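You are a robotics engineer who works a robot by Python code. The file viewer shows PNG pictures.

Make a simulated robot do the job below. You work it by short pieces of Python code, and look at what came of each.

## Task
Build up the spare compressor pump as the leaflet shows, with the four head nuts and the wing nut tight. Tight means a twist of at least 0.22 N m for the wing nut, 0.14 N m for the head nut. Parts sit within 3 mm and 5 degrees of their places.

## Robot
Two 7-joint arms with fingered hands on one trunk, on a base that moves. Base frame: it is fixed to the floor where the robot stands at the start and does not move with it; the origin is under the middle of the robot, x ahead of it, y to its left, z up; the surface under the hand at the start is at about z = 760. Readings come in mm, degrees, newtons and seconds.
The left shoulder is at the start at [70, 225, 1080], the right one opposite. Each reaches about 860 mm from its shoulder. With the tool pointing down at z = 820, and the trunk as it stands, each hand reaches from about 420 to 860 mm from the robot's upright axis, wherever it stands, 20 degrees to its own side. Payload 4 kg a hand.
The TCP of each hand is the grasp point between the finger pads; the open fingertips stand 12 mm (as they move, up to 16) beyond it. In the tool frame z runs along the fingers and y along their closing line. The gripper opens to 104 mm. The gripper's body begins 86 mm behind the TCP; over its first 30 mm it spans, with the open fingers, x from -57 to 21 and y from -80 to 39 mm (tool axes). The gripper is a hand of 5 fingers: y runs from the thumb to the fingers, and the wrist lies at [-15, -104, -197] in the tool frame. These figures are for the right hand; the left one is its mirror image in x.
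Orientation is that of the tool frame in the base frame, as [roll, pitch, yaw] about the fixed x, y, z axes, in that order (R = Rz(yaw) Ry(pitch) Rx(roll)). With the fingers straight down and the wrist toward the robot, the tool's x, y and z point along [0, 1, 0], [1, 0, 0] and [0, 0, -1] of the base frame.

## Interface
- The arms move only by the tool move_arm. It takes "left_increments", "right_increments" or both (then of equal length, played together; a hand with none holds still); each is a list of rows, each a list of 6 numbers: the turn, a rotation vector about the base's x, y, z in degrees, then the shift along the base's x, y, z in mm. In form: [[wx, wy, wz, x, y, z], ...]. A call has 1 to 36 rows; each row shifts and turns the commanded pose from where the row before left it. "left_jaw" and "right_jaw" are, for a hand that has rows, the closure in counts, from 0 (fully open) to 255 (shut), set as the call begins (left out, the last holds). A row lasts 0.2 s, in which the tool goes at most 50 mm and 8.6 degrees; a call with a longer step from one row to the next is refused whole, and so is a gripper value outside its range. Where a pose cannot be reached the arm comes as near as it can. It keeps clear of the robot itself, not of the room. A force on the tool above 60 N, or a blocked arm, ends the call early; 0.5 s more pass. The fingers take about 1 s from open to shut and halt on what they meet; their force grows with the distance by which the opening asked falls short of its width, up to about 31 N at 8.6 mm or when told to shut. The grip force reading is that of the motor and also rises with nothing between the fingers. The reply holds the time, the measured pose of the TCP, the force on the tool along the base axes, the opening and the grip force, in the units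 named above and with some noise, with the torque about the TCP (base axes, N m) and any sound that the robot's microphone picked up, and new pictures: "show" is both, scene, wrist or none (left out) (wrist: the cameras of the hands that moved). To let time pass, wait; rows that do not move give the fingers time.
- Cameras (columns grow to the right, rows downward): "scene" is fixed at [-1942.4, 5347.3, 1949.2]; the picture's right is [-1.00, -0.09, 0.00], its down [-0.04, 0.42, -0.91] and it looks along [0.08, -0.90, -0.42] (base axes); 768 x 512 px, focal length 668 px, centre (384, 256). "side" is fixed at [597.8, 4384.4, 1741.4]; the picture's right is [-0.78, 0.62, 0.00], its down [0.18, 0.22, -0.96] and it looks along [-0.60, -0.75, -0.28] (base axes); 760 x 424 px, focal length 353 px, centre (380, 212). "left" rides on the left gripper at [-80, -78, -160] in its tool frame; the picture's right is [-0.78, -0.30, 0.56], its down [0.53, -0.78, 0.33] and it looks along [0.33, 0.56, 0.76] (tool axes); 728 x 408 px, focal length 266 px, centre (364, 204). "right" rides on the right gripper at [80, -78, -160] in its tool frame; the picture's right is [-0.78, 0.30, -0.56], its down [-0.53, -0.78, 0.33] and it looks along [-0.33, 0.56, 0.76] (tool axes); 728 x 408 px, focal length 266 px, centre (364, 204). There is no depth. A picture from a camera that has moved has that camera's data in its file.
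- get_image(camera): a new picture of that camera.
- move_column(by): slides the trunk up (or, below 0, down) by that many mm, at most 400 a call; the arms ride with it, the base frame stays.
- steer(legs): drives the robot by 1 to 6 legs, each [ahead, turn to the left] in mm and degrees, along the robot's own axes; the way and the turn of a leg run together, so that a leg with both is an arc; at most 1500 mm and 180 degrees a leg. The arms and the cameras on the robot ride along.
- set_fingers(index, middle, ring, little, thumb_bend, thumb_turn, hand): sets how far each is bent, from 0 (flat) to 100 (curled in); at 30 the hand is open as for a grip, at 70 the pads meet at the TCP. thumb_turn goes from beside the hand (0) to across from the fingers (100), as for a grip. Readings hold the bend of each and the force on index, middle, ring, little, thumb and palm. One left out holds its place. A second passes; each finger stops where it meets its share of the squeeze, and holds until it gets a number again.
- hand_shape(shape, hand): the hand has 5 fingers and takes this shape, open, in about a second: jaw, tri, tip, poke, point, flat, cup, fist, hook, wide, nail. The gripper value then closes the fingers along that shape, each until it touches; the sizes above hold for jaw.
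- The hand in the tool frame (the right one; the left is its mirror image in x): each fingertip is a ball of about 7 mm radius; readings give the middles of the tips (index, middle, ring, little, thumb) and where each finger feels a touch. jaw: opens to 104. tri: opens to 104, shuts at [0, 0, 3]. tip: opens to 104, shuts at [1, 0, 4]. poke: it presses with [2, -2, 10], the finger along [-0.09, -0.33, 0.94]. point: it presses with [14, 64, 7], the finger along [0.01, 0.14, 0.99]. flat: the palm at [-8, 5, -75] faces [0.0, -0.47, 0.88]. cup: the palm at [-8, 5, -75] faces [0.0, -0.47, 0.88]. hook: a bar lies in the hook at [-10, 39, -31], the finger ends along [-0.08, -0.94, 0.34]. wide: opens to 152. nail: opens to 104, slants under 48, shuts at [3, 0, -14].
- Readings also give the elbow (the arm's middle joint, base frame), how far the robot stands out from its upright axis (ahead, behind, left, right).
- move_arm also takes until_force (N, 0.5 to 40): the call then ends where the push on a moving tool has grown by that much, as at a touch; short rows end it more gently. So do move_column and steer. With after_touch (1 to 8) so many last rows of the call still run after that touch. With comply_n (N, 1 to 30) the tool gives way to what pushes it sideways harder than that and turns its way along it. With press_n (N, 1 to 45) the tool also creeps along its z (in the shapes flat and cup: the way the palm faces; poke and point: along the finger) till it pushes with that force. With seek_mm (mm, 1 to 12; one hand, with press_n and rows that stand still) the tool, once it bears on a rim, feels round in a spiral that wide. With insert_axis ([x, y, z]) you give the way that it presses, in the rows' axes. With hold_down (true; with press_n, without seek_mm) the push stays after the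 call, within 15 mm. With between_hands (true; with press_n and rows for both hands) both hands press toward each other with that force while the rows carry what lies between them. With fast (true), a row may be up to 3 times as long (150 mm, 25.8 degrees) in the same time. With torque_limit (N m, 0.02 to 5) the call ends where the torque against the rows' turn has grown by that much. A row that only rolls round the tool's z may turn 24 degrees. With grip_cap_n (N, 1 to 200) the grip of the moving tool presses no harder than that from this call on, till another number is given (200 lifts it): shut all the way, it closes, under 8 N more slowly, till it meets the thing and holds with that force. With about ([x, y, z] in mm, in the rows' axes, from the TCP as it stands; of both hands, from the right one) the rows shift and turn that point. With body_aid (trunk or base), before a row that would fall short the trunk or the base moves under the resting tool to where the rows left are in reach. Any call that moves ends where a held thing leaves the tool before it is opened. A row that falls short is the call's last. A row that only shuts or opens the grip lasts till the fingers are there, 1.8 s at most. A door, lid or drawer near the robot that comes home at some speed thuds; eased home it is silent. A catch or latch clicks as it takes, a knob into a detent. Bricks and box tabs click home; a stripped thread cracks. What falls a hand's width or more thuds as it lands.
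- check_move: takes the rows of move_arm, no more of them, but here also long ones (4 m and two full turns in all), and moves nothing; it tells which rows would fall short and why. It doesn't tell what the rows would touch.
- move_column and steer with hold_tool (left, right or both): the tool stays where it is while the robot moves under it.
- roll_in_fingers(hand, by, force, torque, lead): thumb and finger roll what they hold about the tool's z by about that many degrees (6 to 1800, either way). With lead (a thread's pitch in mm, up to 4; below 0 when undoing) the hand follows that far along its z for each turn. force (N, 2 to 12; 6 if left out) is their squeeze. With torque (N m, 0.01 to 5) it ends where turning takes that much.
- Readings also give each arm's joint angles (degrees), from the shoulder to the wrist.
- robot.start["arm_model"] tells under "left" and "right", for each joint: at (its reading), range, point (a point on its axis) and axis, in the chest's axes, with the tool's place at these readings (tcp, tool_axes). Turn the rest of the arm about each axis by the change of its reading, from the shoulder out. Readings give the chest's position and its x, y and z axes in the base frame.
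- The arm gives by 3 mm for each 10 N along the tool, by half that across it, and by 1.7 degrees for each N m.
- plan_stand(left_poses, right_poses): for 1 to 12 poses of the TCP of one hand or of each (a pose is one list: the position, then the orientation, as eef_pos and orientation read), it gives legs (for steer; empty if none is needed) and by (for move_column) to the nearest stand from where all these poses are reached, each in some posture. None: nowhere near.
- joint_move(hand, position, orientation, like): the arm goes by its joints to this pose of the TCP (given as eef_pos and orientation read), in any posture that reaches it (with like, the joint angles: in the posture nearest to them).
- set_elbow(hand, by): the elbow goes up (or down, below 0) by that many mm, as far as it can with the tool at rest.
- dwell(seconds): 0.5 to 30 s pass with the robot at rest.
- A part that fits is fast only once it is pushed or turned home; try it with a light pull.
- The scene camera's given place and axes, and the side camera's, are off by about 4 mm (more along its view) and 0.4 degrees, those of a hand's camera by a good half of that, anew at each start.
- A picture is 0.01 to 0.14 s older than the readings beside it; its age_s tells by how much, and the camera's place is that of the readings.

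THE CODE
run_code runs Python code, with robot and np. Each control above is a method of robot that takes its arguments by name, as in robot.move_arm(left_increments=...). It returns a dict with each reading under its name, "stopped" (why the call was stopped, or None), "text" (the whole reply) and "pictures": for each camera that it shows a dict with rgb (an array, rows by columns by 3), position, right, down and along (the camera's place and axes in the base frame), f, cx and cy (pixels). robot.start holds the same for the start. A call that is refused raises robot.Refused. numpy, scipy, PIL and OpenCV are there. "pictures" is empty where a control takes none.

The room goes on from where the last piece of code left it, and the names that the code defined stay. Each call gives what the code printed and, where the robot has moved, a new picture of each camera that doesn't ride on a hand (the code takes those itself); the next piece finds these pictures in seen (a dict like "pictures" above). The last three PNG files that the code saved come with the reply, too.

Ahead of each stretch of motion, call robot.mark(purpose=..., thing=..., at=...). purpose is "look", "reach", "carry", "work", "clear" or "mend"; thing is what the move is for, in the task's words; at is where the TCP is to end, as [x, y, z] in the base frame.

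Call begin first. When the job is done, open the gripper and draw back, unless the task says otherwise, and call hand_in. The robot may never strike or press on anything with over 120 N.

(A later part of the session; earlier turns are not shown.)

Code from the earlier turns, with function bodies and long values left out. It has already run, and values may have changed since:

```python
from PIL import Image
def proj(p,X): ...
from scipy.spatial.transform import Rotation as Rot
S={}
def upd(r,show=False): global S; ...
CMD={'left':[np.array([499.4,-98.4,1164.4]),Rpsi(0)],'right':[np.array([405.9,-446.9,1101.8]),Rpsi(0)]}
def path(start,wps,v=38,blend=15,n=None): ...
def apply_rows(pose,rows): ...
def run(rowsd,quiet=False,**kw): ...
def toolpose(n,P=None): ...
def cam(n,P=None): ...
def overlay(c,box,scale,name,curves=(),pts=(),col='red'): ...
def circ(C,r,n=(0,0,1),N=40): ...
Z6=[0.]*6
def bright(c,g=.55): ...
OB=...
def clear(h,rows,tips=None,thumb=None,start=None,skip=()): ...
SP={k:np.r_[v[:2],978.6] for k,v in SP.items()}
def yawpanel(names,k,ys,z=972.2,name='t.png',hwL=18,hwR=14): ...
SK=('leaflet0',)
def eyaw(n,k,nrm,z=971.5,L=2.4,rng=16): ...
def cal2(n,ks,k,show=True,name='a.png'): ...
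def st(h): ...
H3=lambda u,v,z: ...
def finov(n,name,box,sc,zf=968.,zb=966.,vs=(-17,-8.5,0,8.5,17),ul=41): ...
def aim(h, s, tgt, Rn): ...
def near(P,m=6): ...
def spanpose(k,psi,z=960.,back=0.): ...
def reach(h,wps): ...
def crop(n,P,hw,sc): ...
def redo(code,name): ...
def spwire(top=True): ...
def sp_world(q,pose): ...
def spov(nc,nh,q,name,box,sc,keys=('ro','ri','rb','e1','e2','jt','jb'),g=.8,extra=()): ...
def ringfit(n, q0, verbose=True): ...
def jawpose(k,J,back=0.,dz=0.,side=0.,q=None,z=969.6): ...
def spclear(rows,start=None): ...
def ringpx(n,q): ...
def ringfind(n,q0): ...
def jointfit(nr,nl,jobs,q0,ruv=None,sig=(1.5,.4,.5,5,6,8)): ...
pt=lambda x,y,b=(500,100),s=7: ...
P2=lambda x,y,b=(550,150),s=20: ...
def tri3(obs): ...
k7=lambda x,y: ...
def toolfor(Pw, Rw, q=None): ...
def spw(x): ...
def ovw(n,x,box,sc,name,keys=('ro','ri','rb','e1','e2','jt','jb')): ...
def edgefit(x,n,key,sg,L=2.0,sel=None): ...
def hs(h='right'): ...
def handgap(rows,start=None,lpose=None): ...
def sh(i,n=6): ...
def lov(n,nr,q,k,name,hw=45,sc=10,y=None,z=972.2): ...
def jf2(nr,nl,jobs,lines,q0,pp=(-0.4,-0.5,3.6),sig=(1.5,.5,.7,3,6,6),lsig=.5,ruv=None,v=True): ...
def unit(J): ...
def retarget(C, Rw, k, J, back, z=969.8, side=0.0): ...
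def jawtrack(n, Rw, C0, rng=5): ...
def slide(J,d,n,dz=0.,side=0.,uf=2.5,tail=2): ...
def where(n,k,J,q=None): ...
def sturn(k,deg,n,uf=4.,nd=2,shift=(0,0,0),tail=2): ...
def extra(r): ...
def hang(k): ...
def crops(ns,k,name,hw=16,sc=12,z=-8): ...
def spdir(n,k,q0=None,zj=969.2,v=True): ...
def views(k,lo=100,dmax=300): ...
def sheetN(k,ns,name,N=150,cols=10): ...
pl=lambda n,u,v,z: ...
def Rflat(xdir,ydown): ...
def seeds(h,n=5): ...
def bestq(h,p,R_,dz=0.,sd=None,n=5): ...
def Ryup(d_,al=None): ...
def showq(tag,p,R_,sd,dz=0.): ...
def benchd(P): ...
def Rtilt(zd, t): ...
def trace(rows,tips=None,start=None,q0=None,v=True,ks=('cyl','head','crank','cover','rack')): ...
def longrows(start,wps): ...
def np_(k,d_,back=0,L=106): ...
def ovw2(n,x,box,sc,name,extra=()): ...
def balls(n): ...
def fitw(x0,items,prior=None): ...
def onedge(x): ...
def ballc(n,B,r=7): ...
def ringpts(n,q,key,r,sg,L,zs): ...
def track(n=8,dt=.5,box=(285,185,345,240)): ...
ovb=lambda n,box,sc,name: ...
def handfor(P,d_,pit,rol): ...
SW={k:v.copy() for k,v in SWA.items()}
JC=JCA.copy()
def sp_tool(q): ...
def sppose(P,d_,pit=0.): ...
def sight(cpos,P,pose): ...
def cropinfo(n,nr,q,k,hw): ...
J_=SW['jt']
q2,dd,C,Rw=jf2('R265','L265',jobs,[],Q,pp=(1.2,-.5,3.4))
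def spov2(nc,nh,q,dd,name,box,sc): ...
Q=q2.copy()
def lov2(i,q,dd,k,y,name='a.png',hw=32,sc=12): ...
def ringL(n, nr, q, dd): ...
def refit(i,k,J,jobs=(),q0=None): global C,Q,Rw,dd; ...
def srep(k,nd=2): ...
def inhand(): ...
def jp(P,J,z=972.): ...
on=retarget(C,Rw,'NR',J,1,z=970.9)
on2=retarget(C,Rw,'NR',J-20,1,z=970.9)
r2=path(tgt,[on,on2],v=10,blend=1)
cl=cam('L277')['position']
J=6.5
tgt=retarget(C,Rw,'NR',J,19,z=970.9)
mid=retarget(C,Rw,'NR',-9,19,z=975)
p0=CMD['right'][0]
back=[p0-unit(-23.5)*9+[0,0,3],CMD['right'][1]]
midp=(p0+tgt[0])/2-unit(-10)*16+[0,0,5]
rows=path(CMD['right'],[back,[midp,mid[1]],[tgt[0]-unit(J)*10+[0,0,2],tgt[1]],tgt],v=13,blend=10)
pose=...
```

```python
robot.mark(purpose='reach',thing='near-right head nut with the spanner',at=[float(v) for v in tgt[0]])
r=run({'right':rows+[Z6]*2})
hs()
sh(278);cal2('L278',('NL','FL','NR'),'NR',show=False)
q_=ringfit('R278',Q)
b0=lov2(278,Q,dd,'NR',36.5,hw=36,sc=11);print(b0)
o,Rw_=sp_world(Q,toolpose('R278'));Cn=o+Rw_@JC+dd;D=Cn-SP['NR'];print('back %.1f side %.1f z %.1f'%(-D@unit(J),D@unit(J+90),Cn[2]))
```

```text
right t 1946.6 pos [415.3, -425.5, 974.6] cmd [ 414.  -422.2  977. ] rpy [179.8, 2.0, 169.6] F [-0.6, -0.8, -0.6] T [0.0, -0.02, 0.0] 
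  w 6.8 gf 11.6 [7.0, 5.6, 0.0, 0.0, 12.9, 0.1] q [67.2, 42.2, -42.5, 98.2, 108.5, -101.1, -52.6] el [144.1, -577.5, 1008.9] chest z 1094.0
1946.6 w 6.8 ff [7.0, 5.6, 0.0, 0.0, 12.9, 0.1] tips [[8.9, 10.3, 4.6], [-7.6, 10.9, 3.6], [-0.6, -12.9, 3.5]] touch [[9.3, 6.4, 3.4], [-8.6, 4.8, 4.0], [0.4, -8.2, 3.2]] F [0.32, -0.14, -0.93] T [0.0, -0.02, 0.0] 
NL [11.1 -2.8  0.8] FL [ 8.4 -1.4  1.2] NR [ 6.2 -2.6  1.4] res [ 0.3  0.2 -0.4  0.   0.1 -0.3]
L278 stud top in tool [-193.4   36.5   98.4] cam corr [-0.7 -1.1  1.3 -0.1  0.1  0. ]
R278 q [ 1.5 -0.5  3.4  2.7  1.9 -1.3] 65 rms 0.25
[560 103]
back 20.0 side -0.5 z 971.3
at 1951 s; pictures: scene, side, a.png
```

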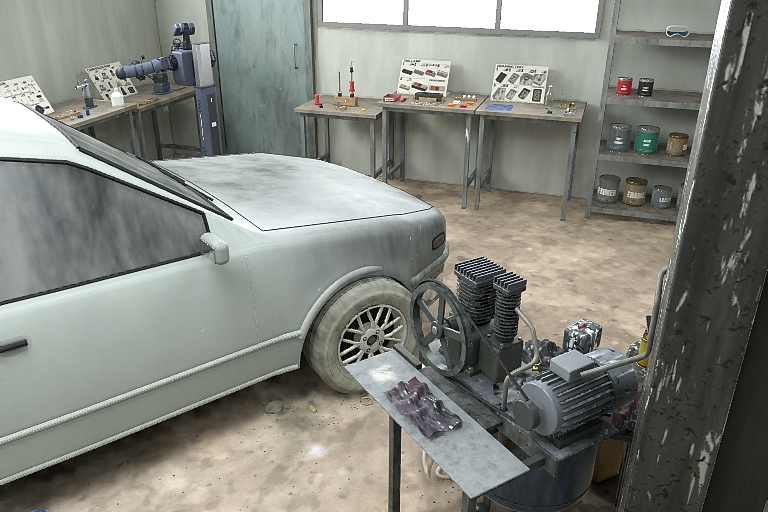

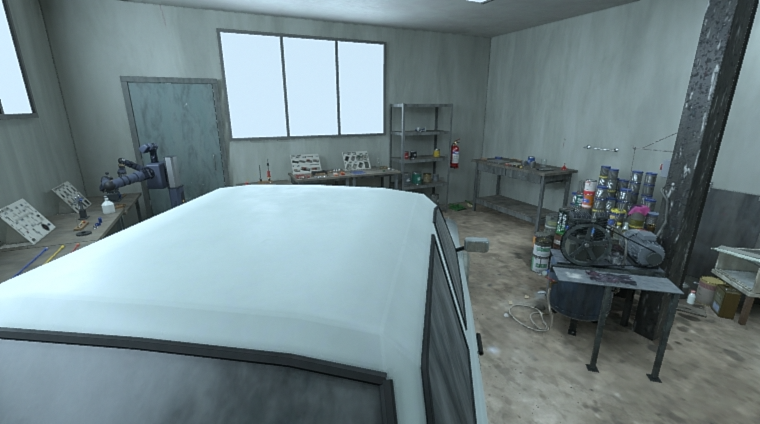

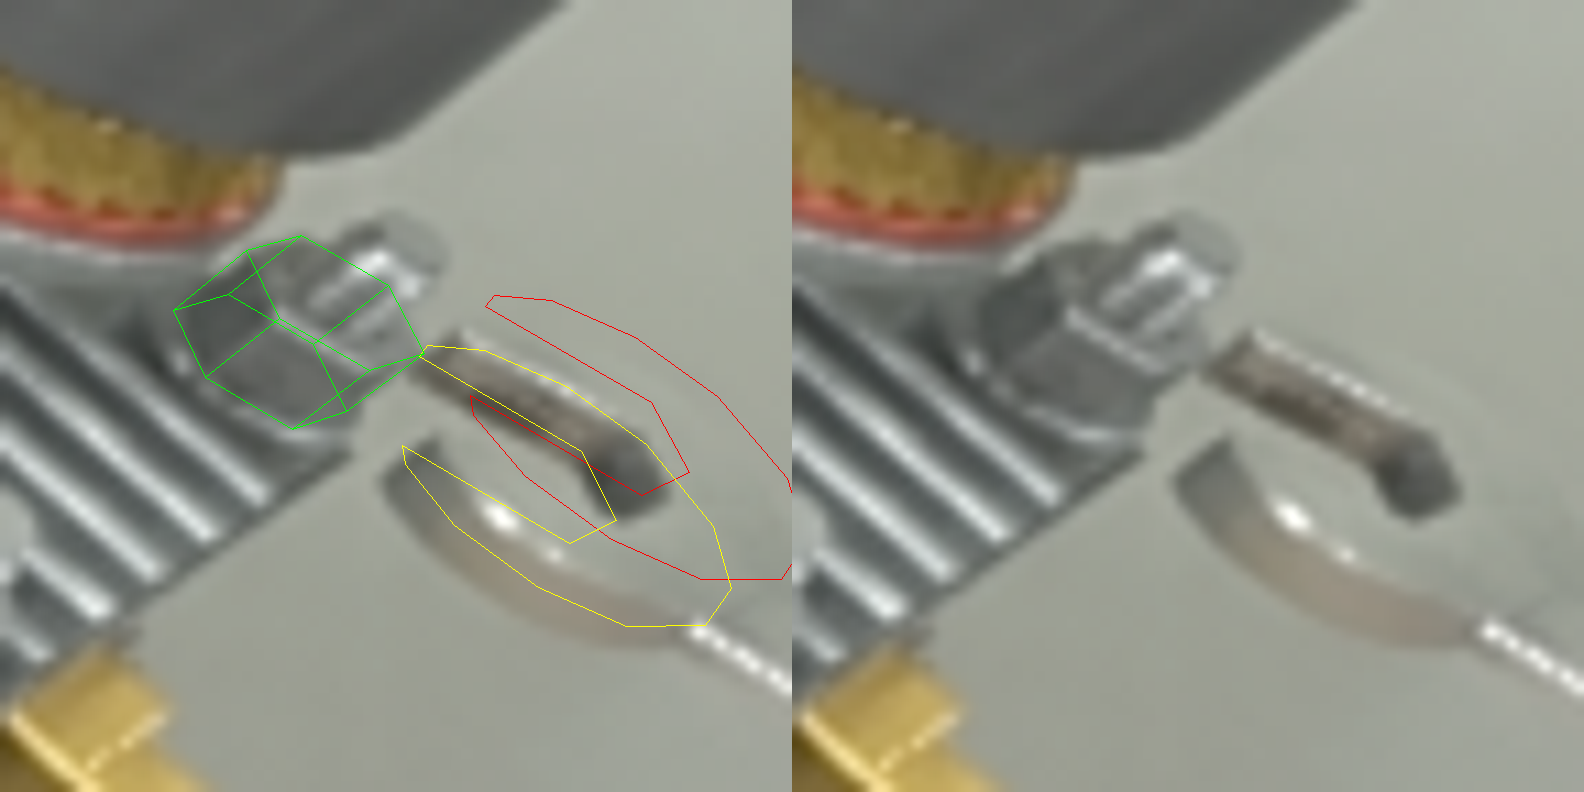

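```python
def wholeov(i,name='a.png',q=None,d_=None,sc=6):
    q=Q if q is None else q;d_=dd if d_ is None else d_
    c=cam('L%d'%i);pose=toolpose('R%d'%i);o,Rw_=sp_world(q,pose);o=o+d_
    U=proj(c,np.r_[SW['jt'],SW['ro']]@Rw_.T+o);lo=np.maximum(U.min(0).astype(int)-30,0);hi=np.minimum(U.max(0).astype(int)+30,[728,408])
    L=[(SW[k]@Rw_.T+o,'red' if k not in('rb','jb','rib') else 'yellow') for k in ('ro','ri','rb','e1','e2','jt','jb')]
    for t in np.array(S['right_fingertips'])[[0,1,4]]:
        P=pose[0]+pose[1]@t;n_=P-c['position'];L.append((circ(P,7,n_/np.linalg.norm(n_)),'cyan'))
    overlay(bright(c,.8),(lo[0],lo[1],hi[0],hi[1]),sc,name,L);print(lo,hi)
wholeov(278,sc=7);wholeov(277,'b.png',sc=6)
```

```text
[572  99] [728 332]
[523 136] [728 408]
at 1951 s; pictures: a.png, b.png
```

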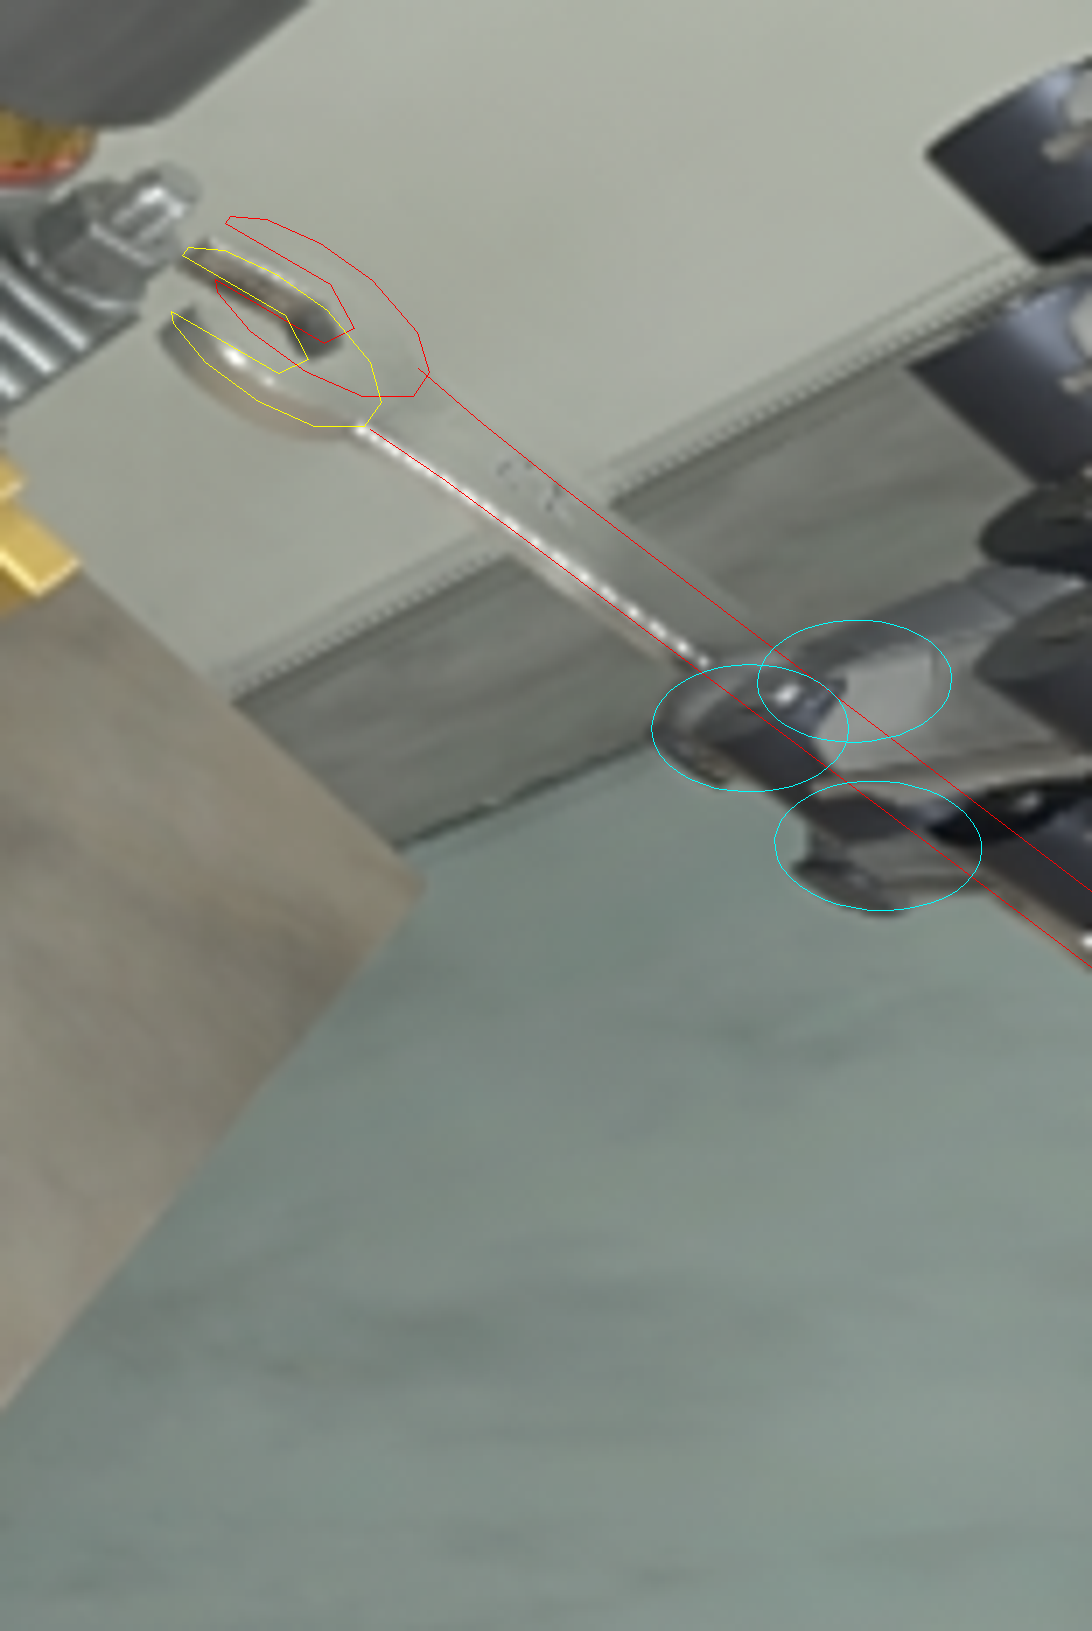

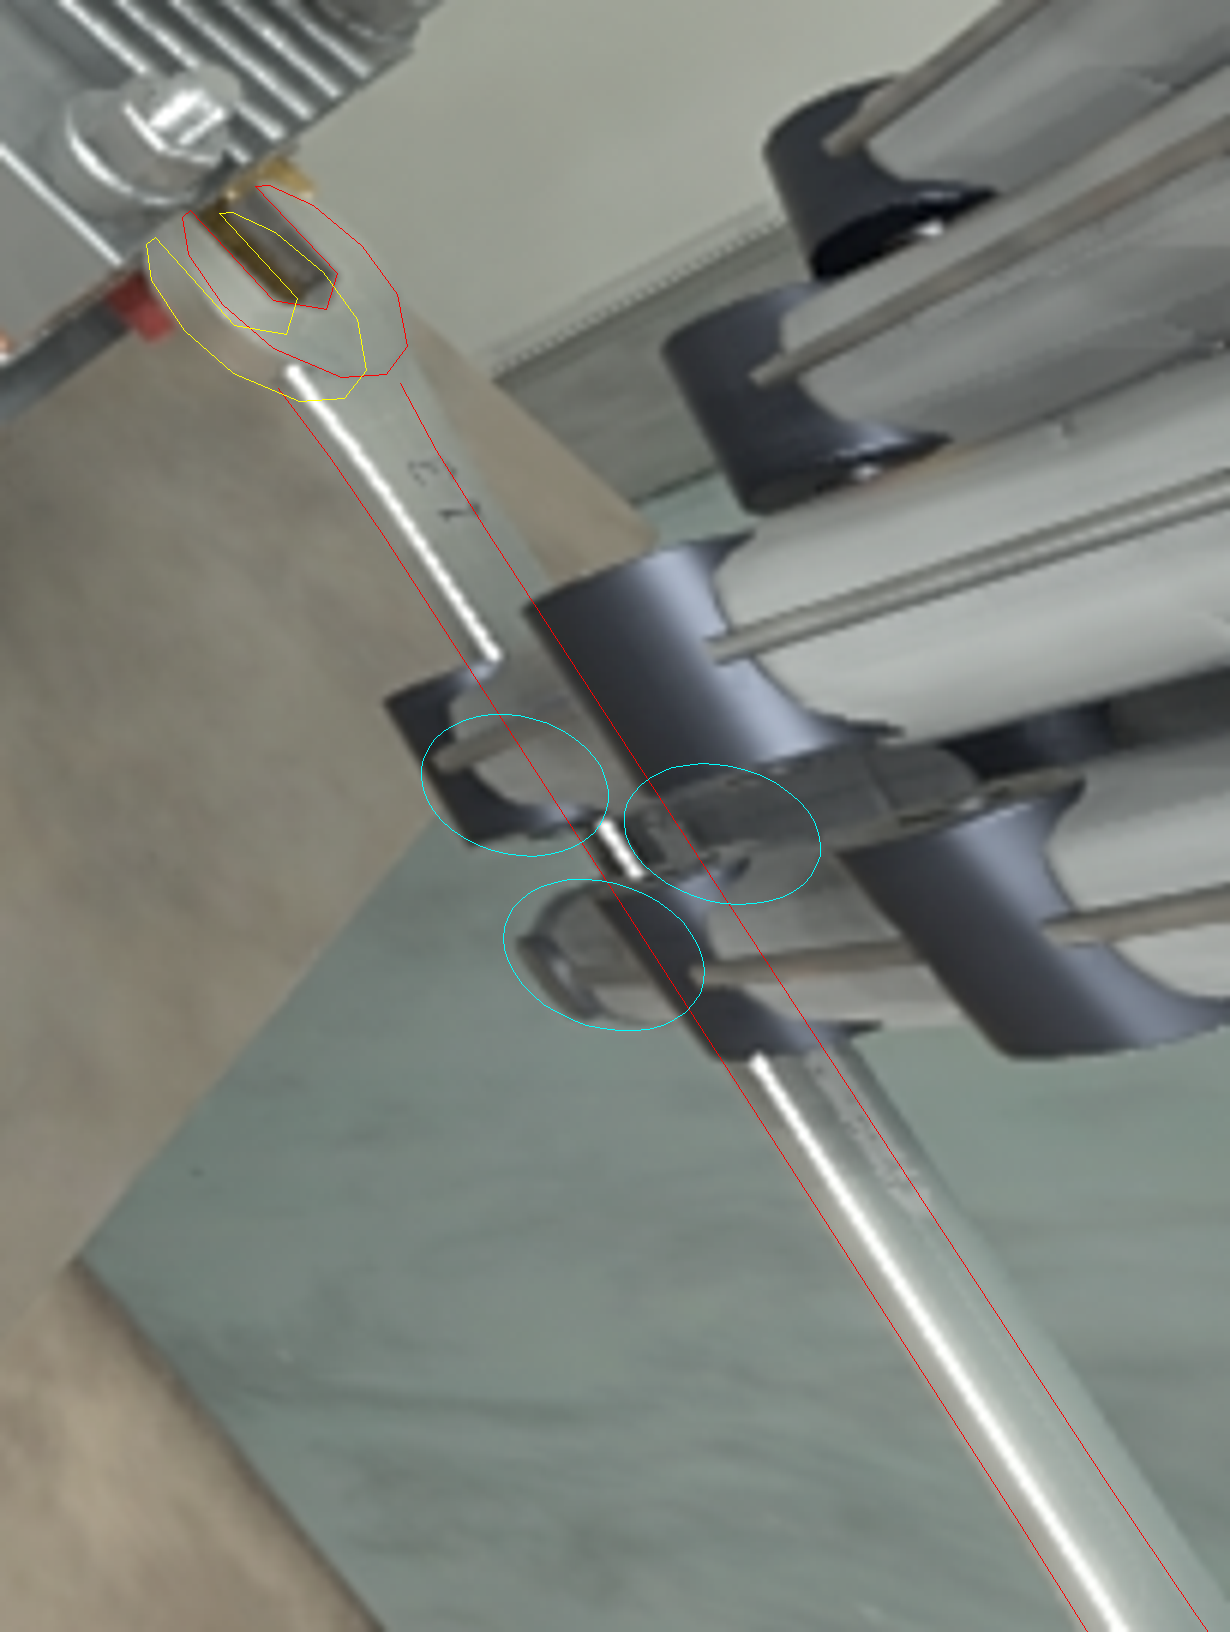

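```python
pts=[(0,(442,434)),(1,(620,522)),(2,(670,495)),(3,(630,432)),(4,(460,335))]
jobs=[(J_[i],b0+np.array(uv)/11) for i,uv in pts]
refit(278,'NR',J,jobs)
b0=lov2(278,Q,dd,'NR',36.5,hw=36,sc=11);print(b0)
print(np.round(eyaw('L278','NR',95),2))
```

```text
q [ 1.9 -0.4  3.1  0.9  3.6 -2.2 -0.9  0.2  0.1] sd [0.2 0.4 0.4 1.2 0.5 0.4 0.3 0.7 0.6] res [-0.2 -0.1  0.3 -0.8 -0.   0.2 -0.3  0.5 -0.1 -0.9 -0.3  0.4] jaw [ 484.9 -435.9  969.5] rpy [-0.8  1.6 -8.2]
back 20.2 side 1.0 z 969.5 J 7.8
[560 103]
[94.9  5.   0.1]
at 1951 s; pictures: a.png
```

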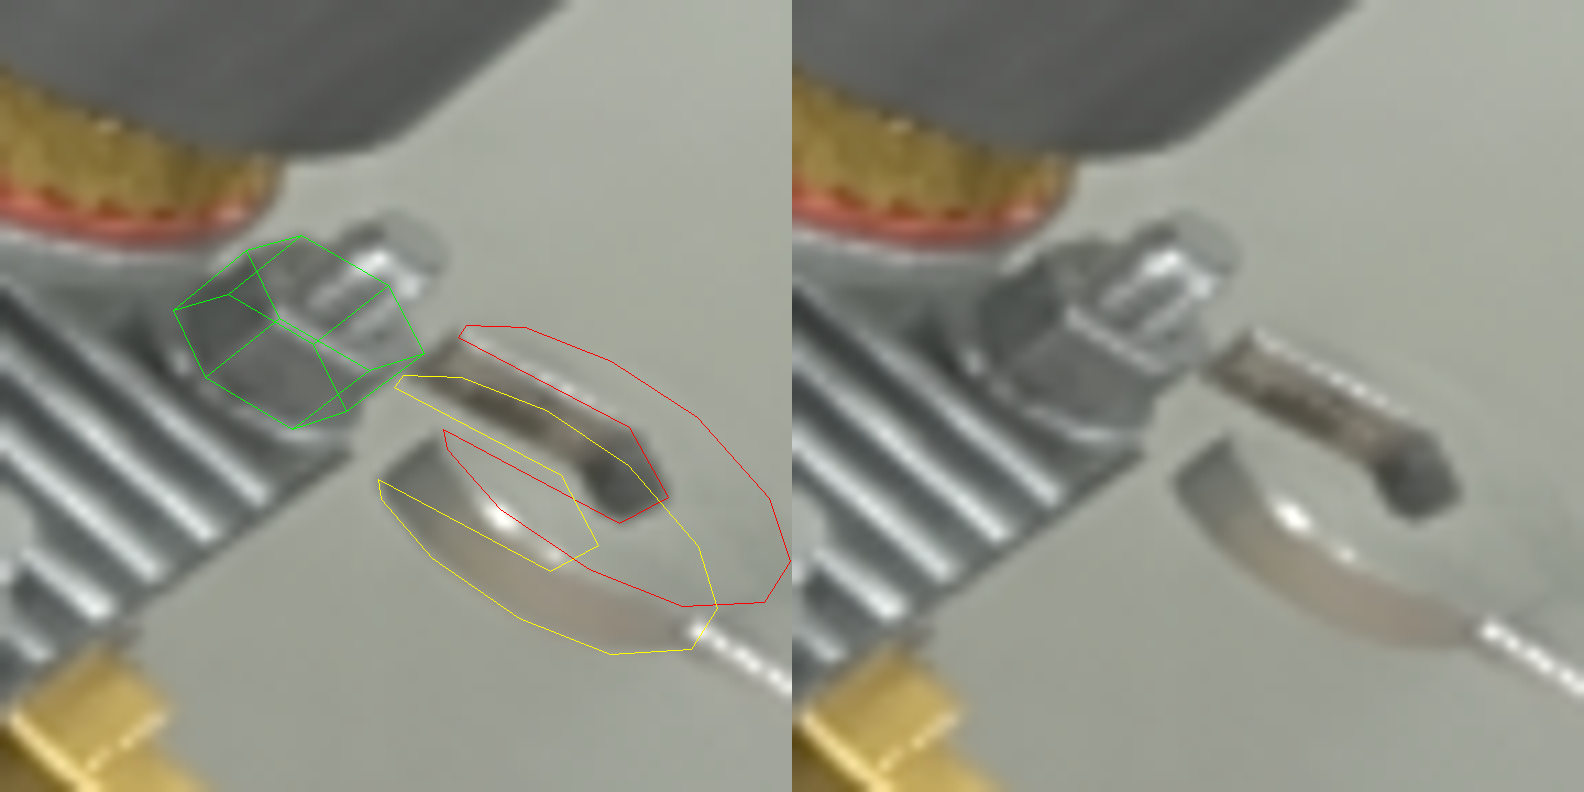

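```python
J=6.
tg=retarget(C,Rw,'NR',J,16,z=970.8)
print(np.round(tg[0],1),np.round(Rot.from_matrix(tg[1]).as_euler('xyz',degrees=True),1),np.round(CMD['right'][0],1))
rows=path(CMD['right'],[tg],n=4)
r=run({'right':rows+[Z6]*2},until_force=2.5)
hs()
sh(279);cal2('L279',('NL','FL','NR'),'NR',show=False)
q_=ringfit('R279',Q)
b0=lov2(279,Q,dd,'NR',36,hw=36,sc=11);print(b0)
o,Rw_=sp_world(Q,toolpose('R279'));Cn=o+Rw_@JC+dd;D=Cn-SP['NR'];print('back %.1f side %.1f z %.1f'%(-D@unit(J),D@unit(J+90),Cn[2]))
```

```text
[ 418.6 -420.4  976.3] [179.2   3.4 167.3] [ 414.  -422.2  977. ]
right t 1954.5 pos [419.7, -424.0, 975.4] cmd [ 418.6 -420.4  976.3] rpy [179.4, 3.2, 167.7] F [-1.0, 0.6, -1.1] T [-0.01, 0.03, -0.01] 
  w 7.3 gf 11.7 [7.4, 5.3, 0.0, 0.0, 12.8, 0.0] q [66.7, 42.4, -42.0, 99.2, 107.5, -99.3, -51.5] el [143.0, -579.3, 1008.3] chest z 1093.8
1954.5 w 7.3 ff [7.4, 5.3, 0.0, 0.0, 12.8, 0.0] tips [[8.2, 11.4, 4.2], [-8.0, 10.5, 3.0], [2.0, -12.4, 3.1]] touch [[7.4, 6.2, 3.1], [-7.9, 5.3, 4.0], [1.4, -6.7, 2.9]] F [-0.66, 0.24, -0.79] T [-0.01, 0.03, -0.01] 
NL [11.4 -2.8  0.8] FL [ 8.  -1.6  1.2] NR [ 5.9 -2.2  1.8] res [ 0.5  0.2 -0.1  0.  -0.1 -0.6]
L279 stud top in tool [-193.3   36.2   98.1] cam corr [-0.7 -1.3  1.2 -0.1  0.   0. ]
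R279 q [ 0.7 -0.3  3.3  3.5  1.9 -1.3] 65 rms 0.28
[560 103]
back 16.2 side -0.5 z 971.0
at 1959 s; pictures: scene, side, a.png
```

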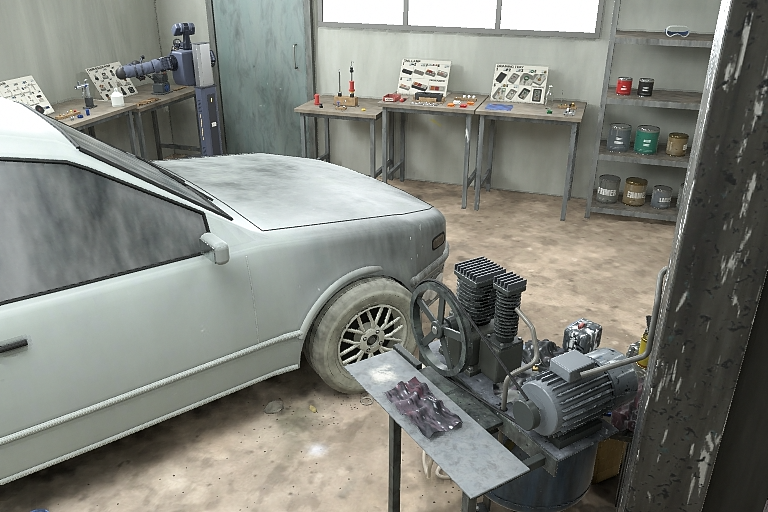

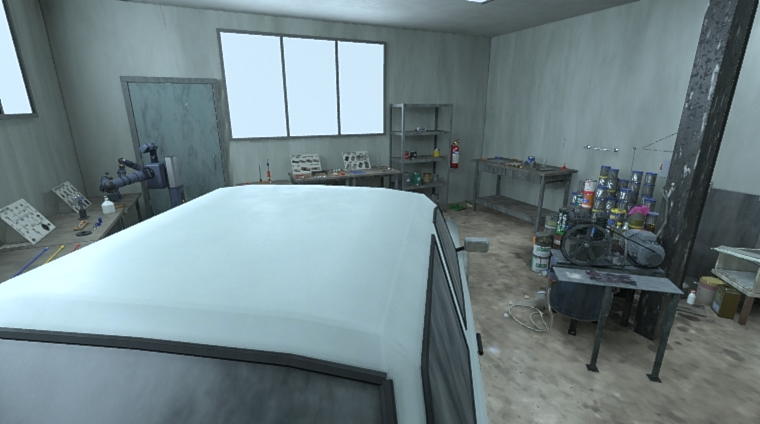

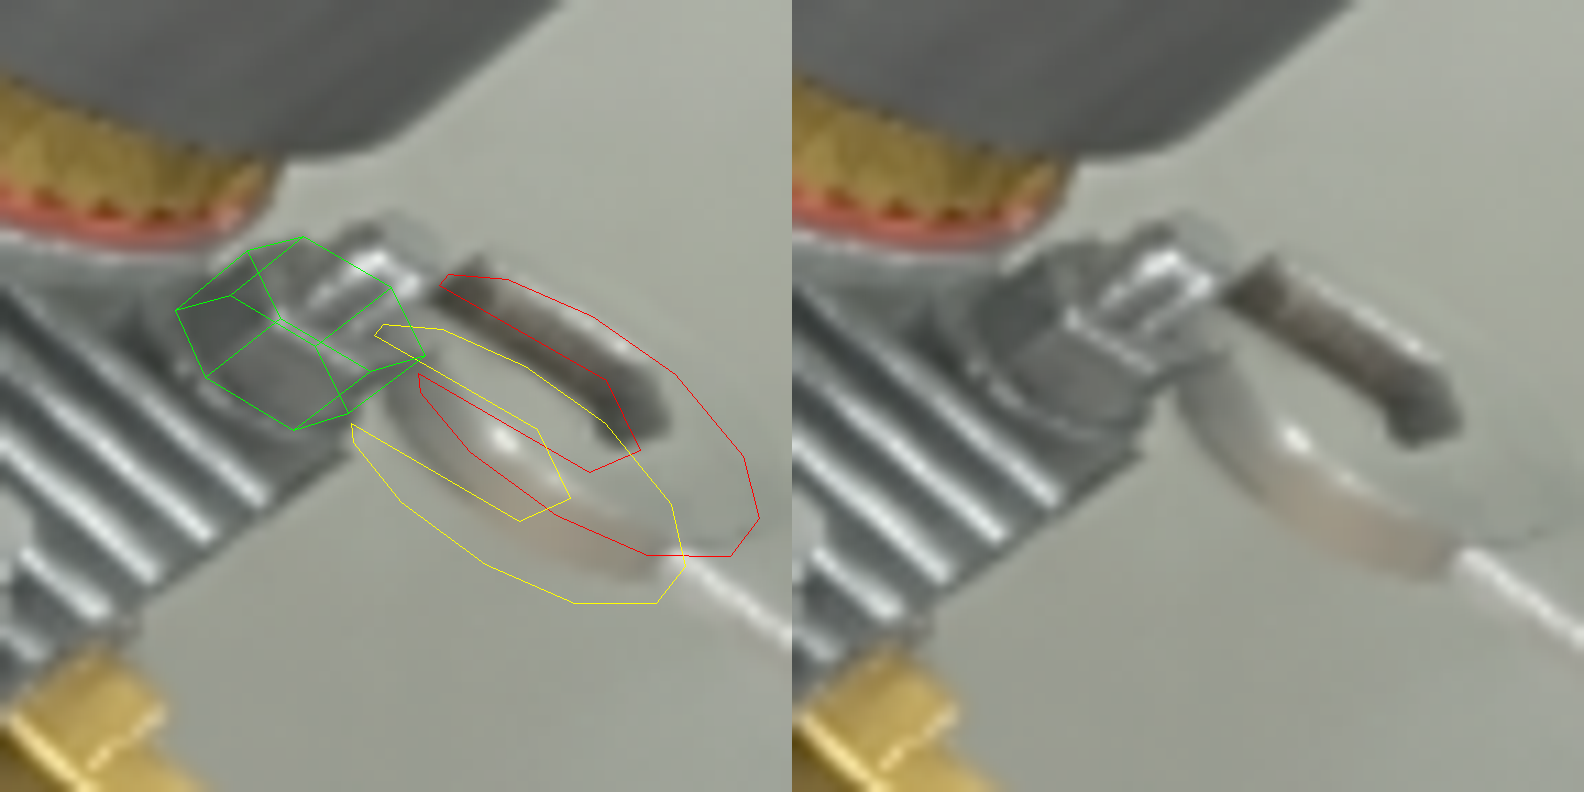

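```python
for n in ('R274','R275','R276','R277','R278','R279'):
    qq=ringfit(n,np.array([1.4,-.5,3.3,2,1.5,-1]),False);o,Rw_=sp_world(qq,toolpose(n));print(n,np.round(qq,1),np.round(proj(cam(n),o+Rw_@[0,0,4.5]),2),np.round(toolpose(n)[0],1),np.round(Rot.from_matrix(toolpose(n)[1]).as_euler('xyz',degrees=True),1))
pts=[(0,(437,352)),(1,(615,448)),(2,(670,428)),(3,(645,362)),(4,(478,260))]
jobs=[(J_[i],b0+np.array(uv)/11) for i,uv in pts]
refit(279,'NR',J,jobs)
b0=lov2(279,Q,dd,'NR',36,hw=36,sc=11);print(b0)
wholeov(279,'b.png',sc=6)
```

```text
R274 [ 1.4 -0.4  3.4  1.7 -1.3  0. ] [256.5 193.8] [ 449.2 -319.5  974.2] [179.1   1.1 140.7]
R275 [ 1.3 -0.4  3.4 -1.4 -1.4  0.7] [257. 193.] [ 463.9 -324.9  974.3] [179.    1.1 140.7]
R276 [ 1.2 -0.5  3.4  0.6 -1.7 -1.9] [254.3 197.6] [ 467.4 -320.7  972.9] [179.3   1.  134.8]
R277 [ 1.4 -0.4  3.4  2.1  1.6 -1.2] [257.1 193.6] [ 446.4 -316.7  972.3] [179.4   1.1 139.9]
R278 [ 1.5 -0.4  3.4  2.5  1.7 -1.2] [257.  193.4] [ 415.2 -426.5  974.6] [179.8   2.  169.6]
R279 [ 0.8 -0.4  3.5  3.6  2.  -1.2] [258.5 193.7] [ 419.7 -425.   974.6] [179.4   3.2 167.7]
q [ 0.9 -0.5  3.1  3.2  2.2 -1.3 -1.7  0.3  0.3] sd [0.2 0.4 0.4 1.2 0.5 0.4 0.3 0.7 0.6] res [-0.5 -0.4  1.2 -0.5 -0.2  0.7 -0.2  0.2 -1.  -1.  -0.8 -0.4] jaw [ 488.9 -438.1  973. ] rpy [ -2.6  -1.  -11. ]
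back 16.4 side -1.7 z 973.0 J 5.0
[560 103]
[570  95] [728 333]
at 1959 s; pictures: a.png, b.png
```

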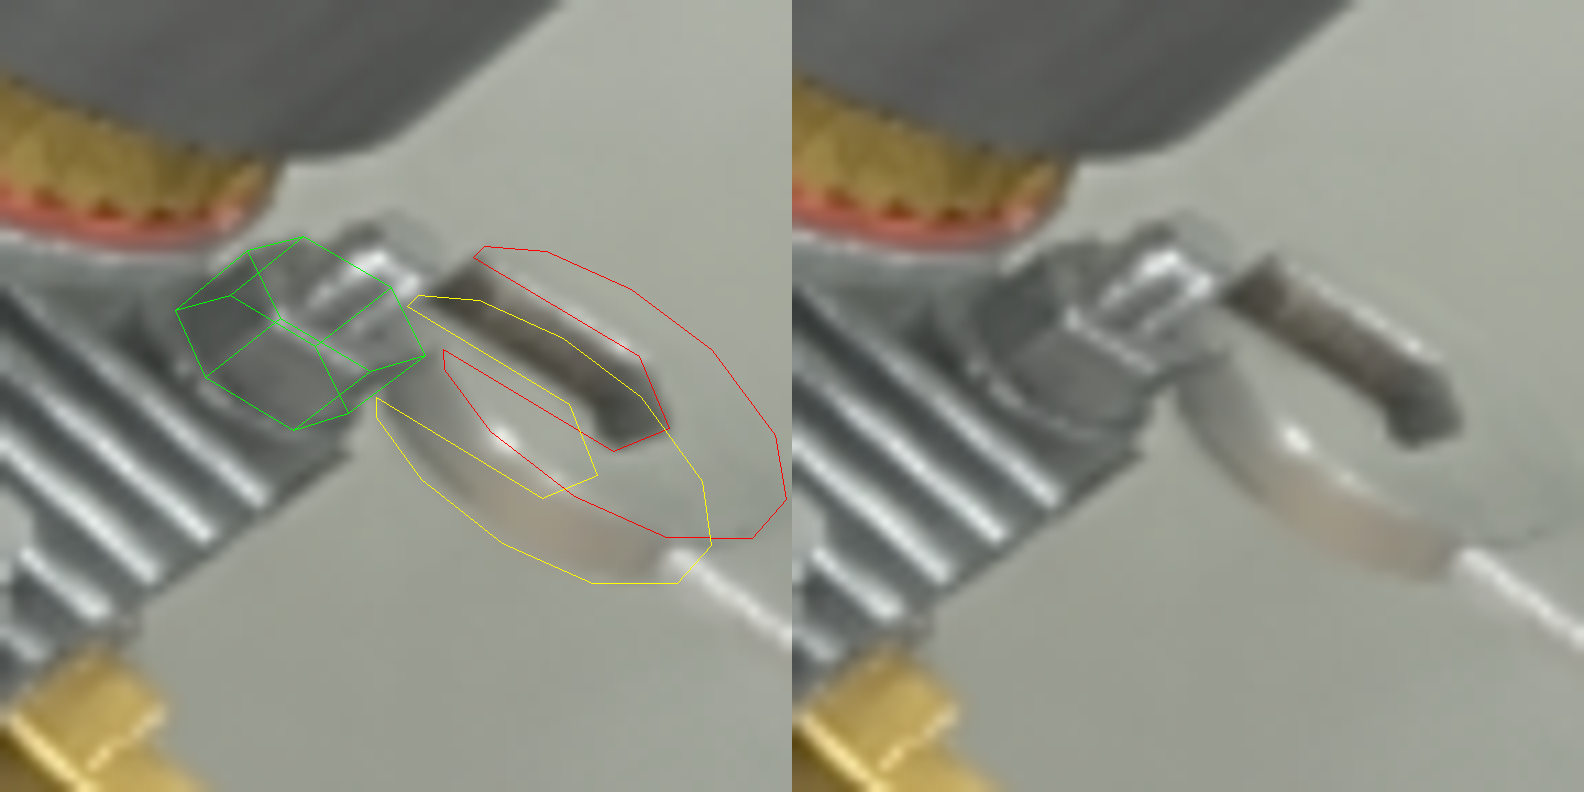

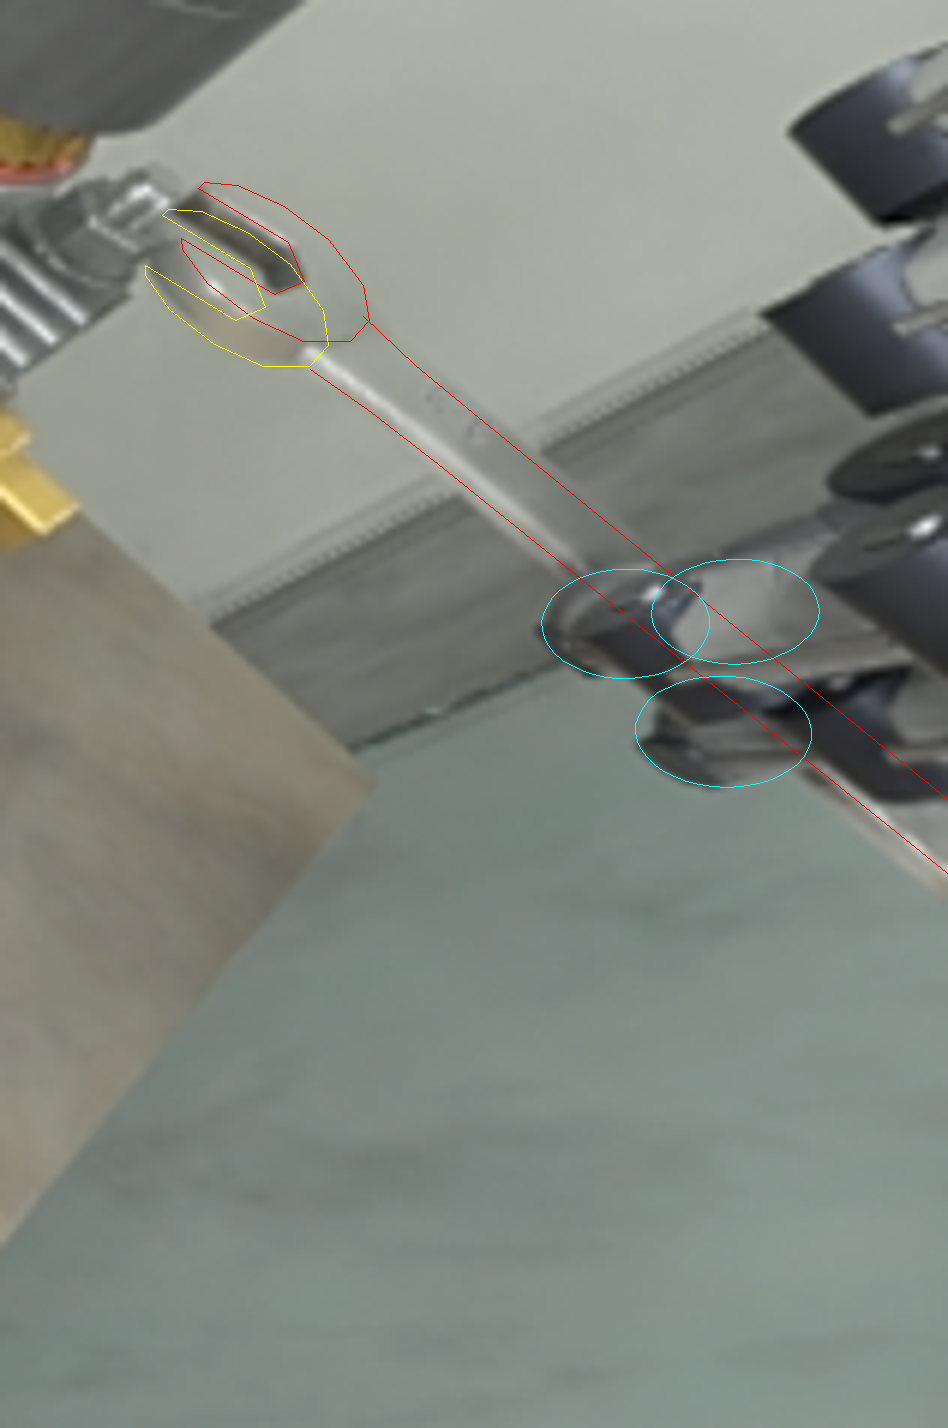

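```python
W_=Image.new('RGB',(4*400,2*400))
for j in range(8):
    r_=robot.get_image(camera='left');p_=r_['pictures']['left']
    im=Image.fromarray(p_['rgb']).crop((565,105,645,185)).resize((400,400),Image.BICUBIC);W_.paste(im,(400*(j%4),400*(j//4)))
W_.save('a.png')
upd(robot.dwell(seconds=0.5));hs()
```

```text
1964.9 w 6.7 ff [6.1, 5.4, 0.0, 0.0, 11.9, 0.0] tips [[8.8, 10.8, 3.4], [-8.7, 10.7, 3.1], [0.0, -13.0, 3.1]] touch [[9.4, 6.1, 3.9], [-9.2, 5.9, 5.0], [-0.7, -7.1, 4.1]] F [0.19, 0.07, -0.6] T [-0.01, 0.02, -0.03]
at 1965 s; pictures: scene, side, a.png
```

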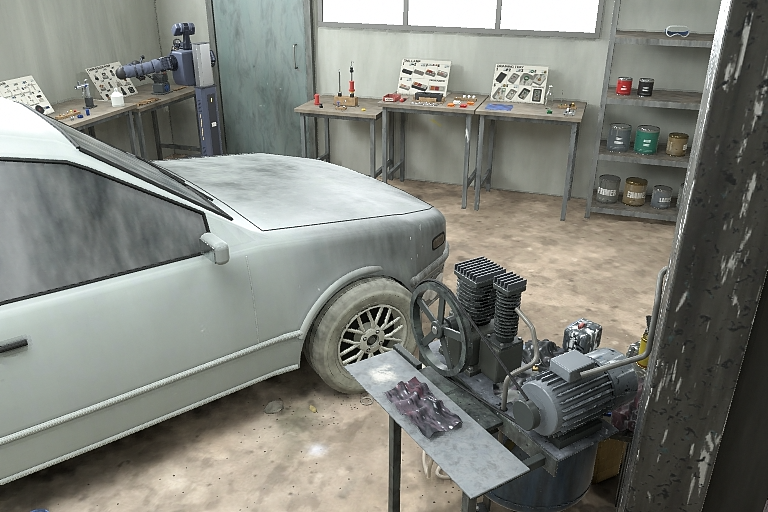

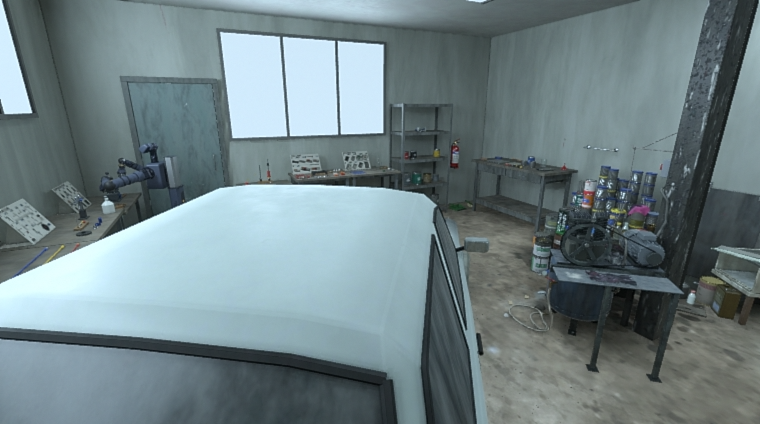

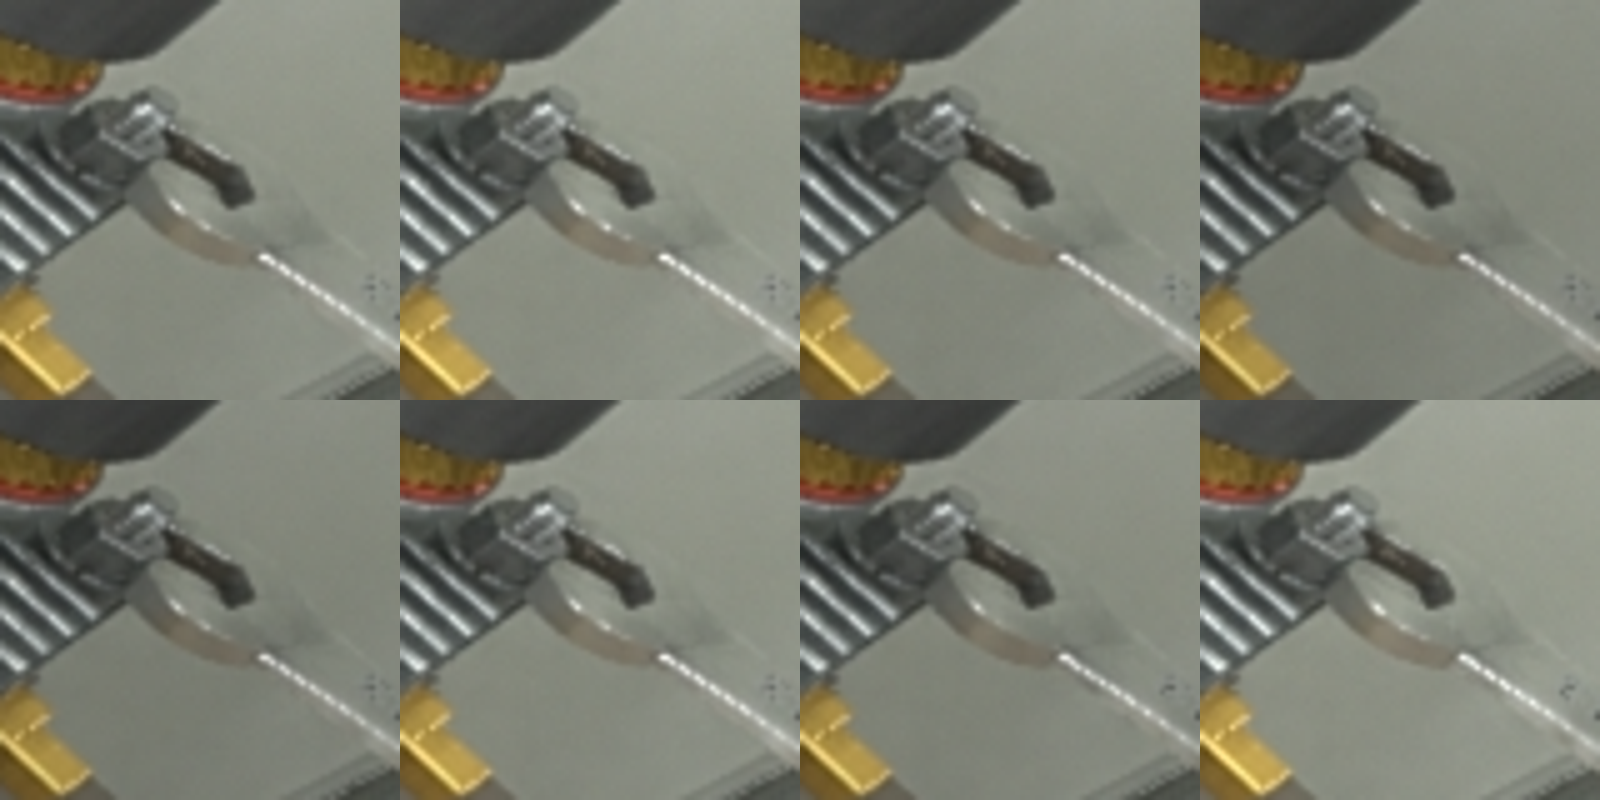

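```python
sh(280,4);cal2('L280',('NL','FL','NR'),'NR',show=False)
Q=np.array([1.6,-.5,3.2,1.5,2.7,-1.7]);dd=np.array([-.8,.2,0])
q_=ringfit('R280',Q)
b0=lov2(280,Q,dd,'NR',36,hw=36,sc=11);print(b0)
o,Rw_=sp_world(Q,toolpose('R280'));Cn=o+Rw_@JC+dd;D=Cn-SP['NR'];print('back %.1f side %.1f z %.1f'%(-D@unit(J),D@unit(J+90),Cn[2]))
```

```text
NL [10.9 -3.   0.8] FL [ 9.5 -1.8  1.2] NR [ 3.9 -3.   1.4] res [ 0.2  0.1 -0.2  0.   0.1 -0.3]
L280 stud top in tool [-193.4   36.4   98.4] cam corr [-0.8 -1.1  1.4 -0.1  0.1  0. ]
R280 q [ 1.2 -0.4  3.4  3.   2.1  1.2] 65 rms 0.28
[560 103]
back 15.9 side -1.3 z 971.9
at 1969 s; pictures: a.png
```

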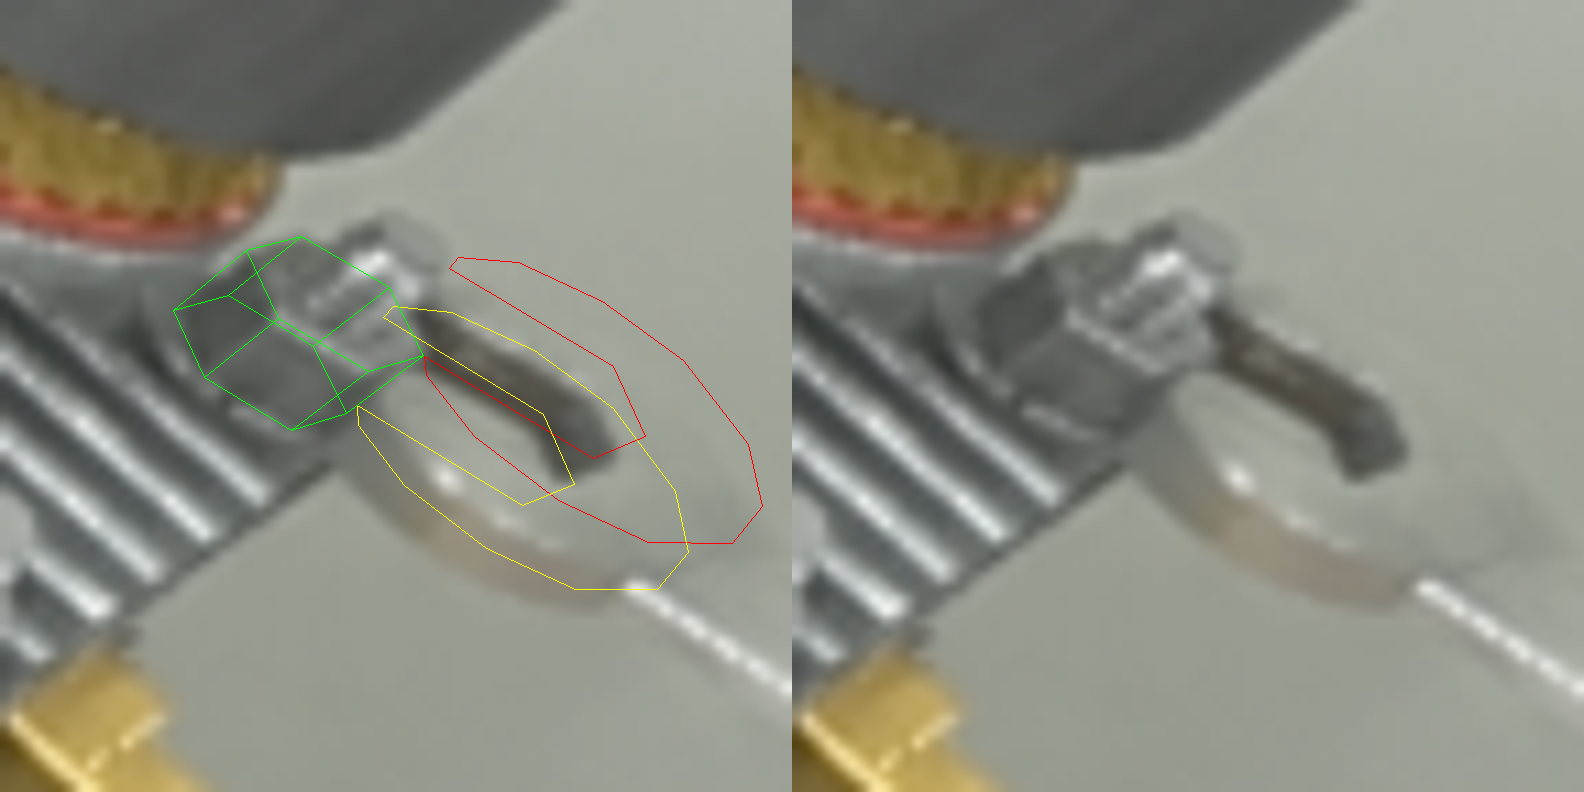

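```python
pts=[(1,(566,484)),(2,(618,460)),(3,(588,392))]
jobs=[(J_[i],b0+np.array(uv)/11) for i,uv in pts]
Q=q_.copy()
refit(280,'NR',J,jobs)
b0=lov2(280,Q,dd,'NR',36,hw=36,sc=11);print(b0)
wholeov(280,'b.png',sc=6)
```

```text
q [ 1.8 -0.4  3.1  2.7  5.3 -0.5 -1.1  0.2  0.1] sd [0.2 0.4 0.4 1.5 0.6 0.4 0.3 0.7 0.7] res [-0.3 -0.2 -0.6 -0.4  0.1 -0.1 -0.1 -0.2] jaw [ 488.7 -438.9  968.8] rpy [ -2.1   2.1 -11.8]
back 16.7 side -2.5 z 968.8 J 4.2
[560 103]
[565  99] [728 332]
at 1969 s; pictures: a.png, b.png
```

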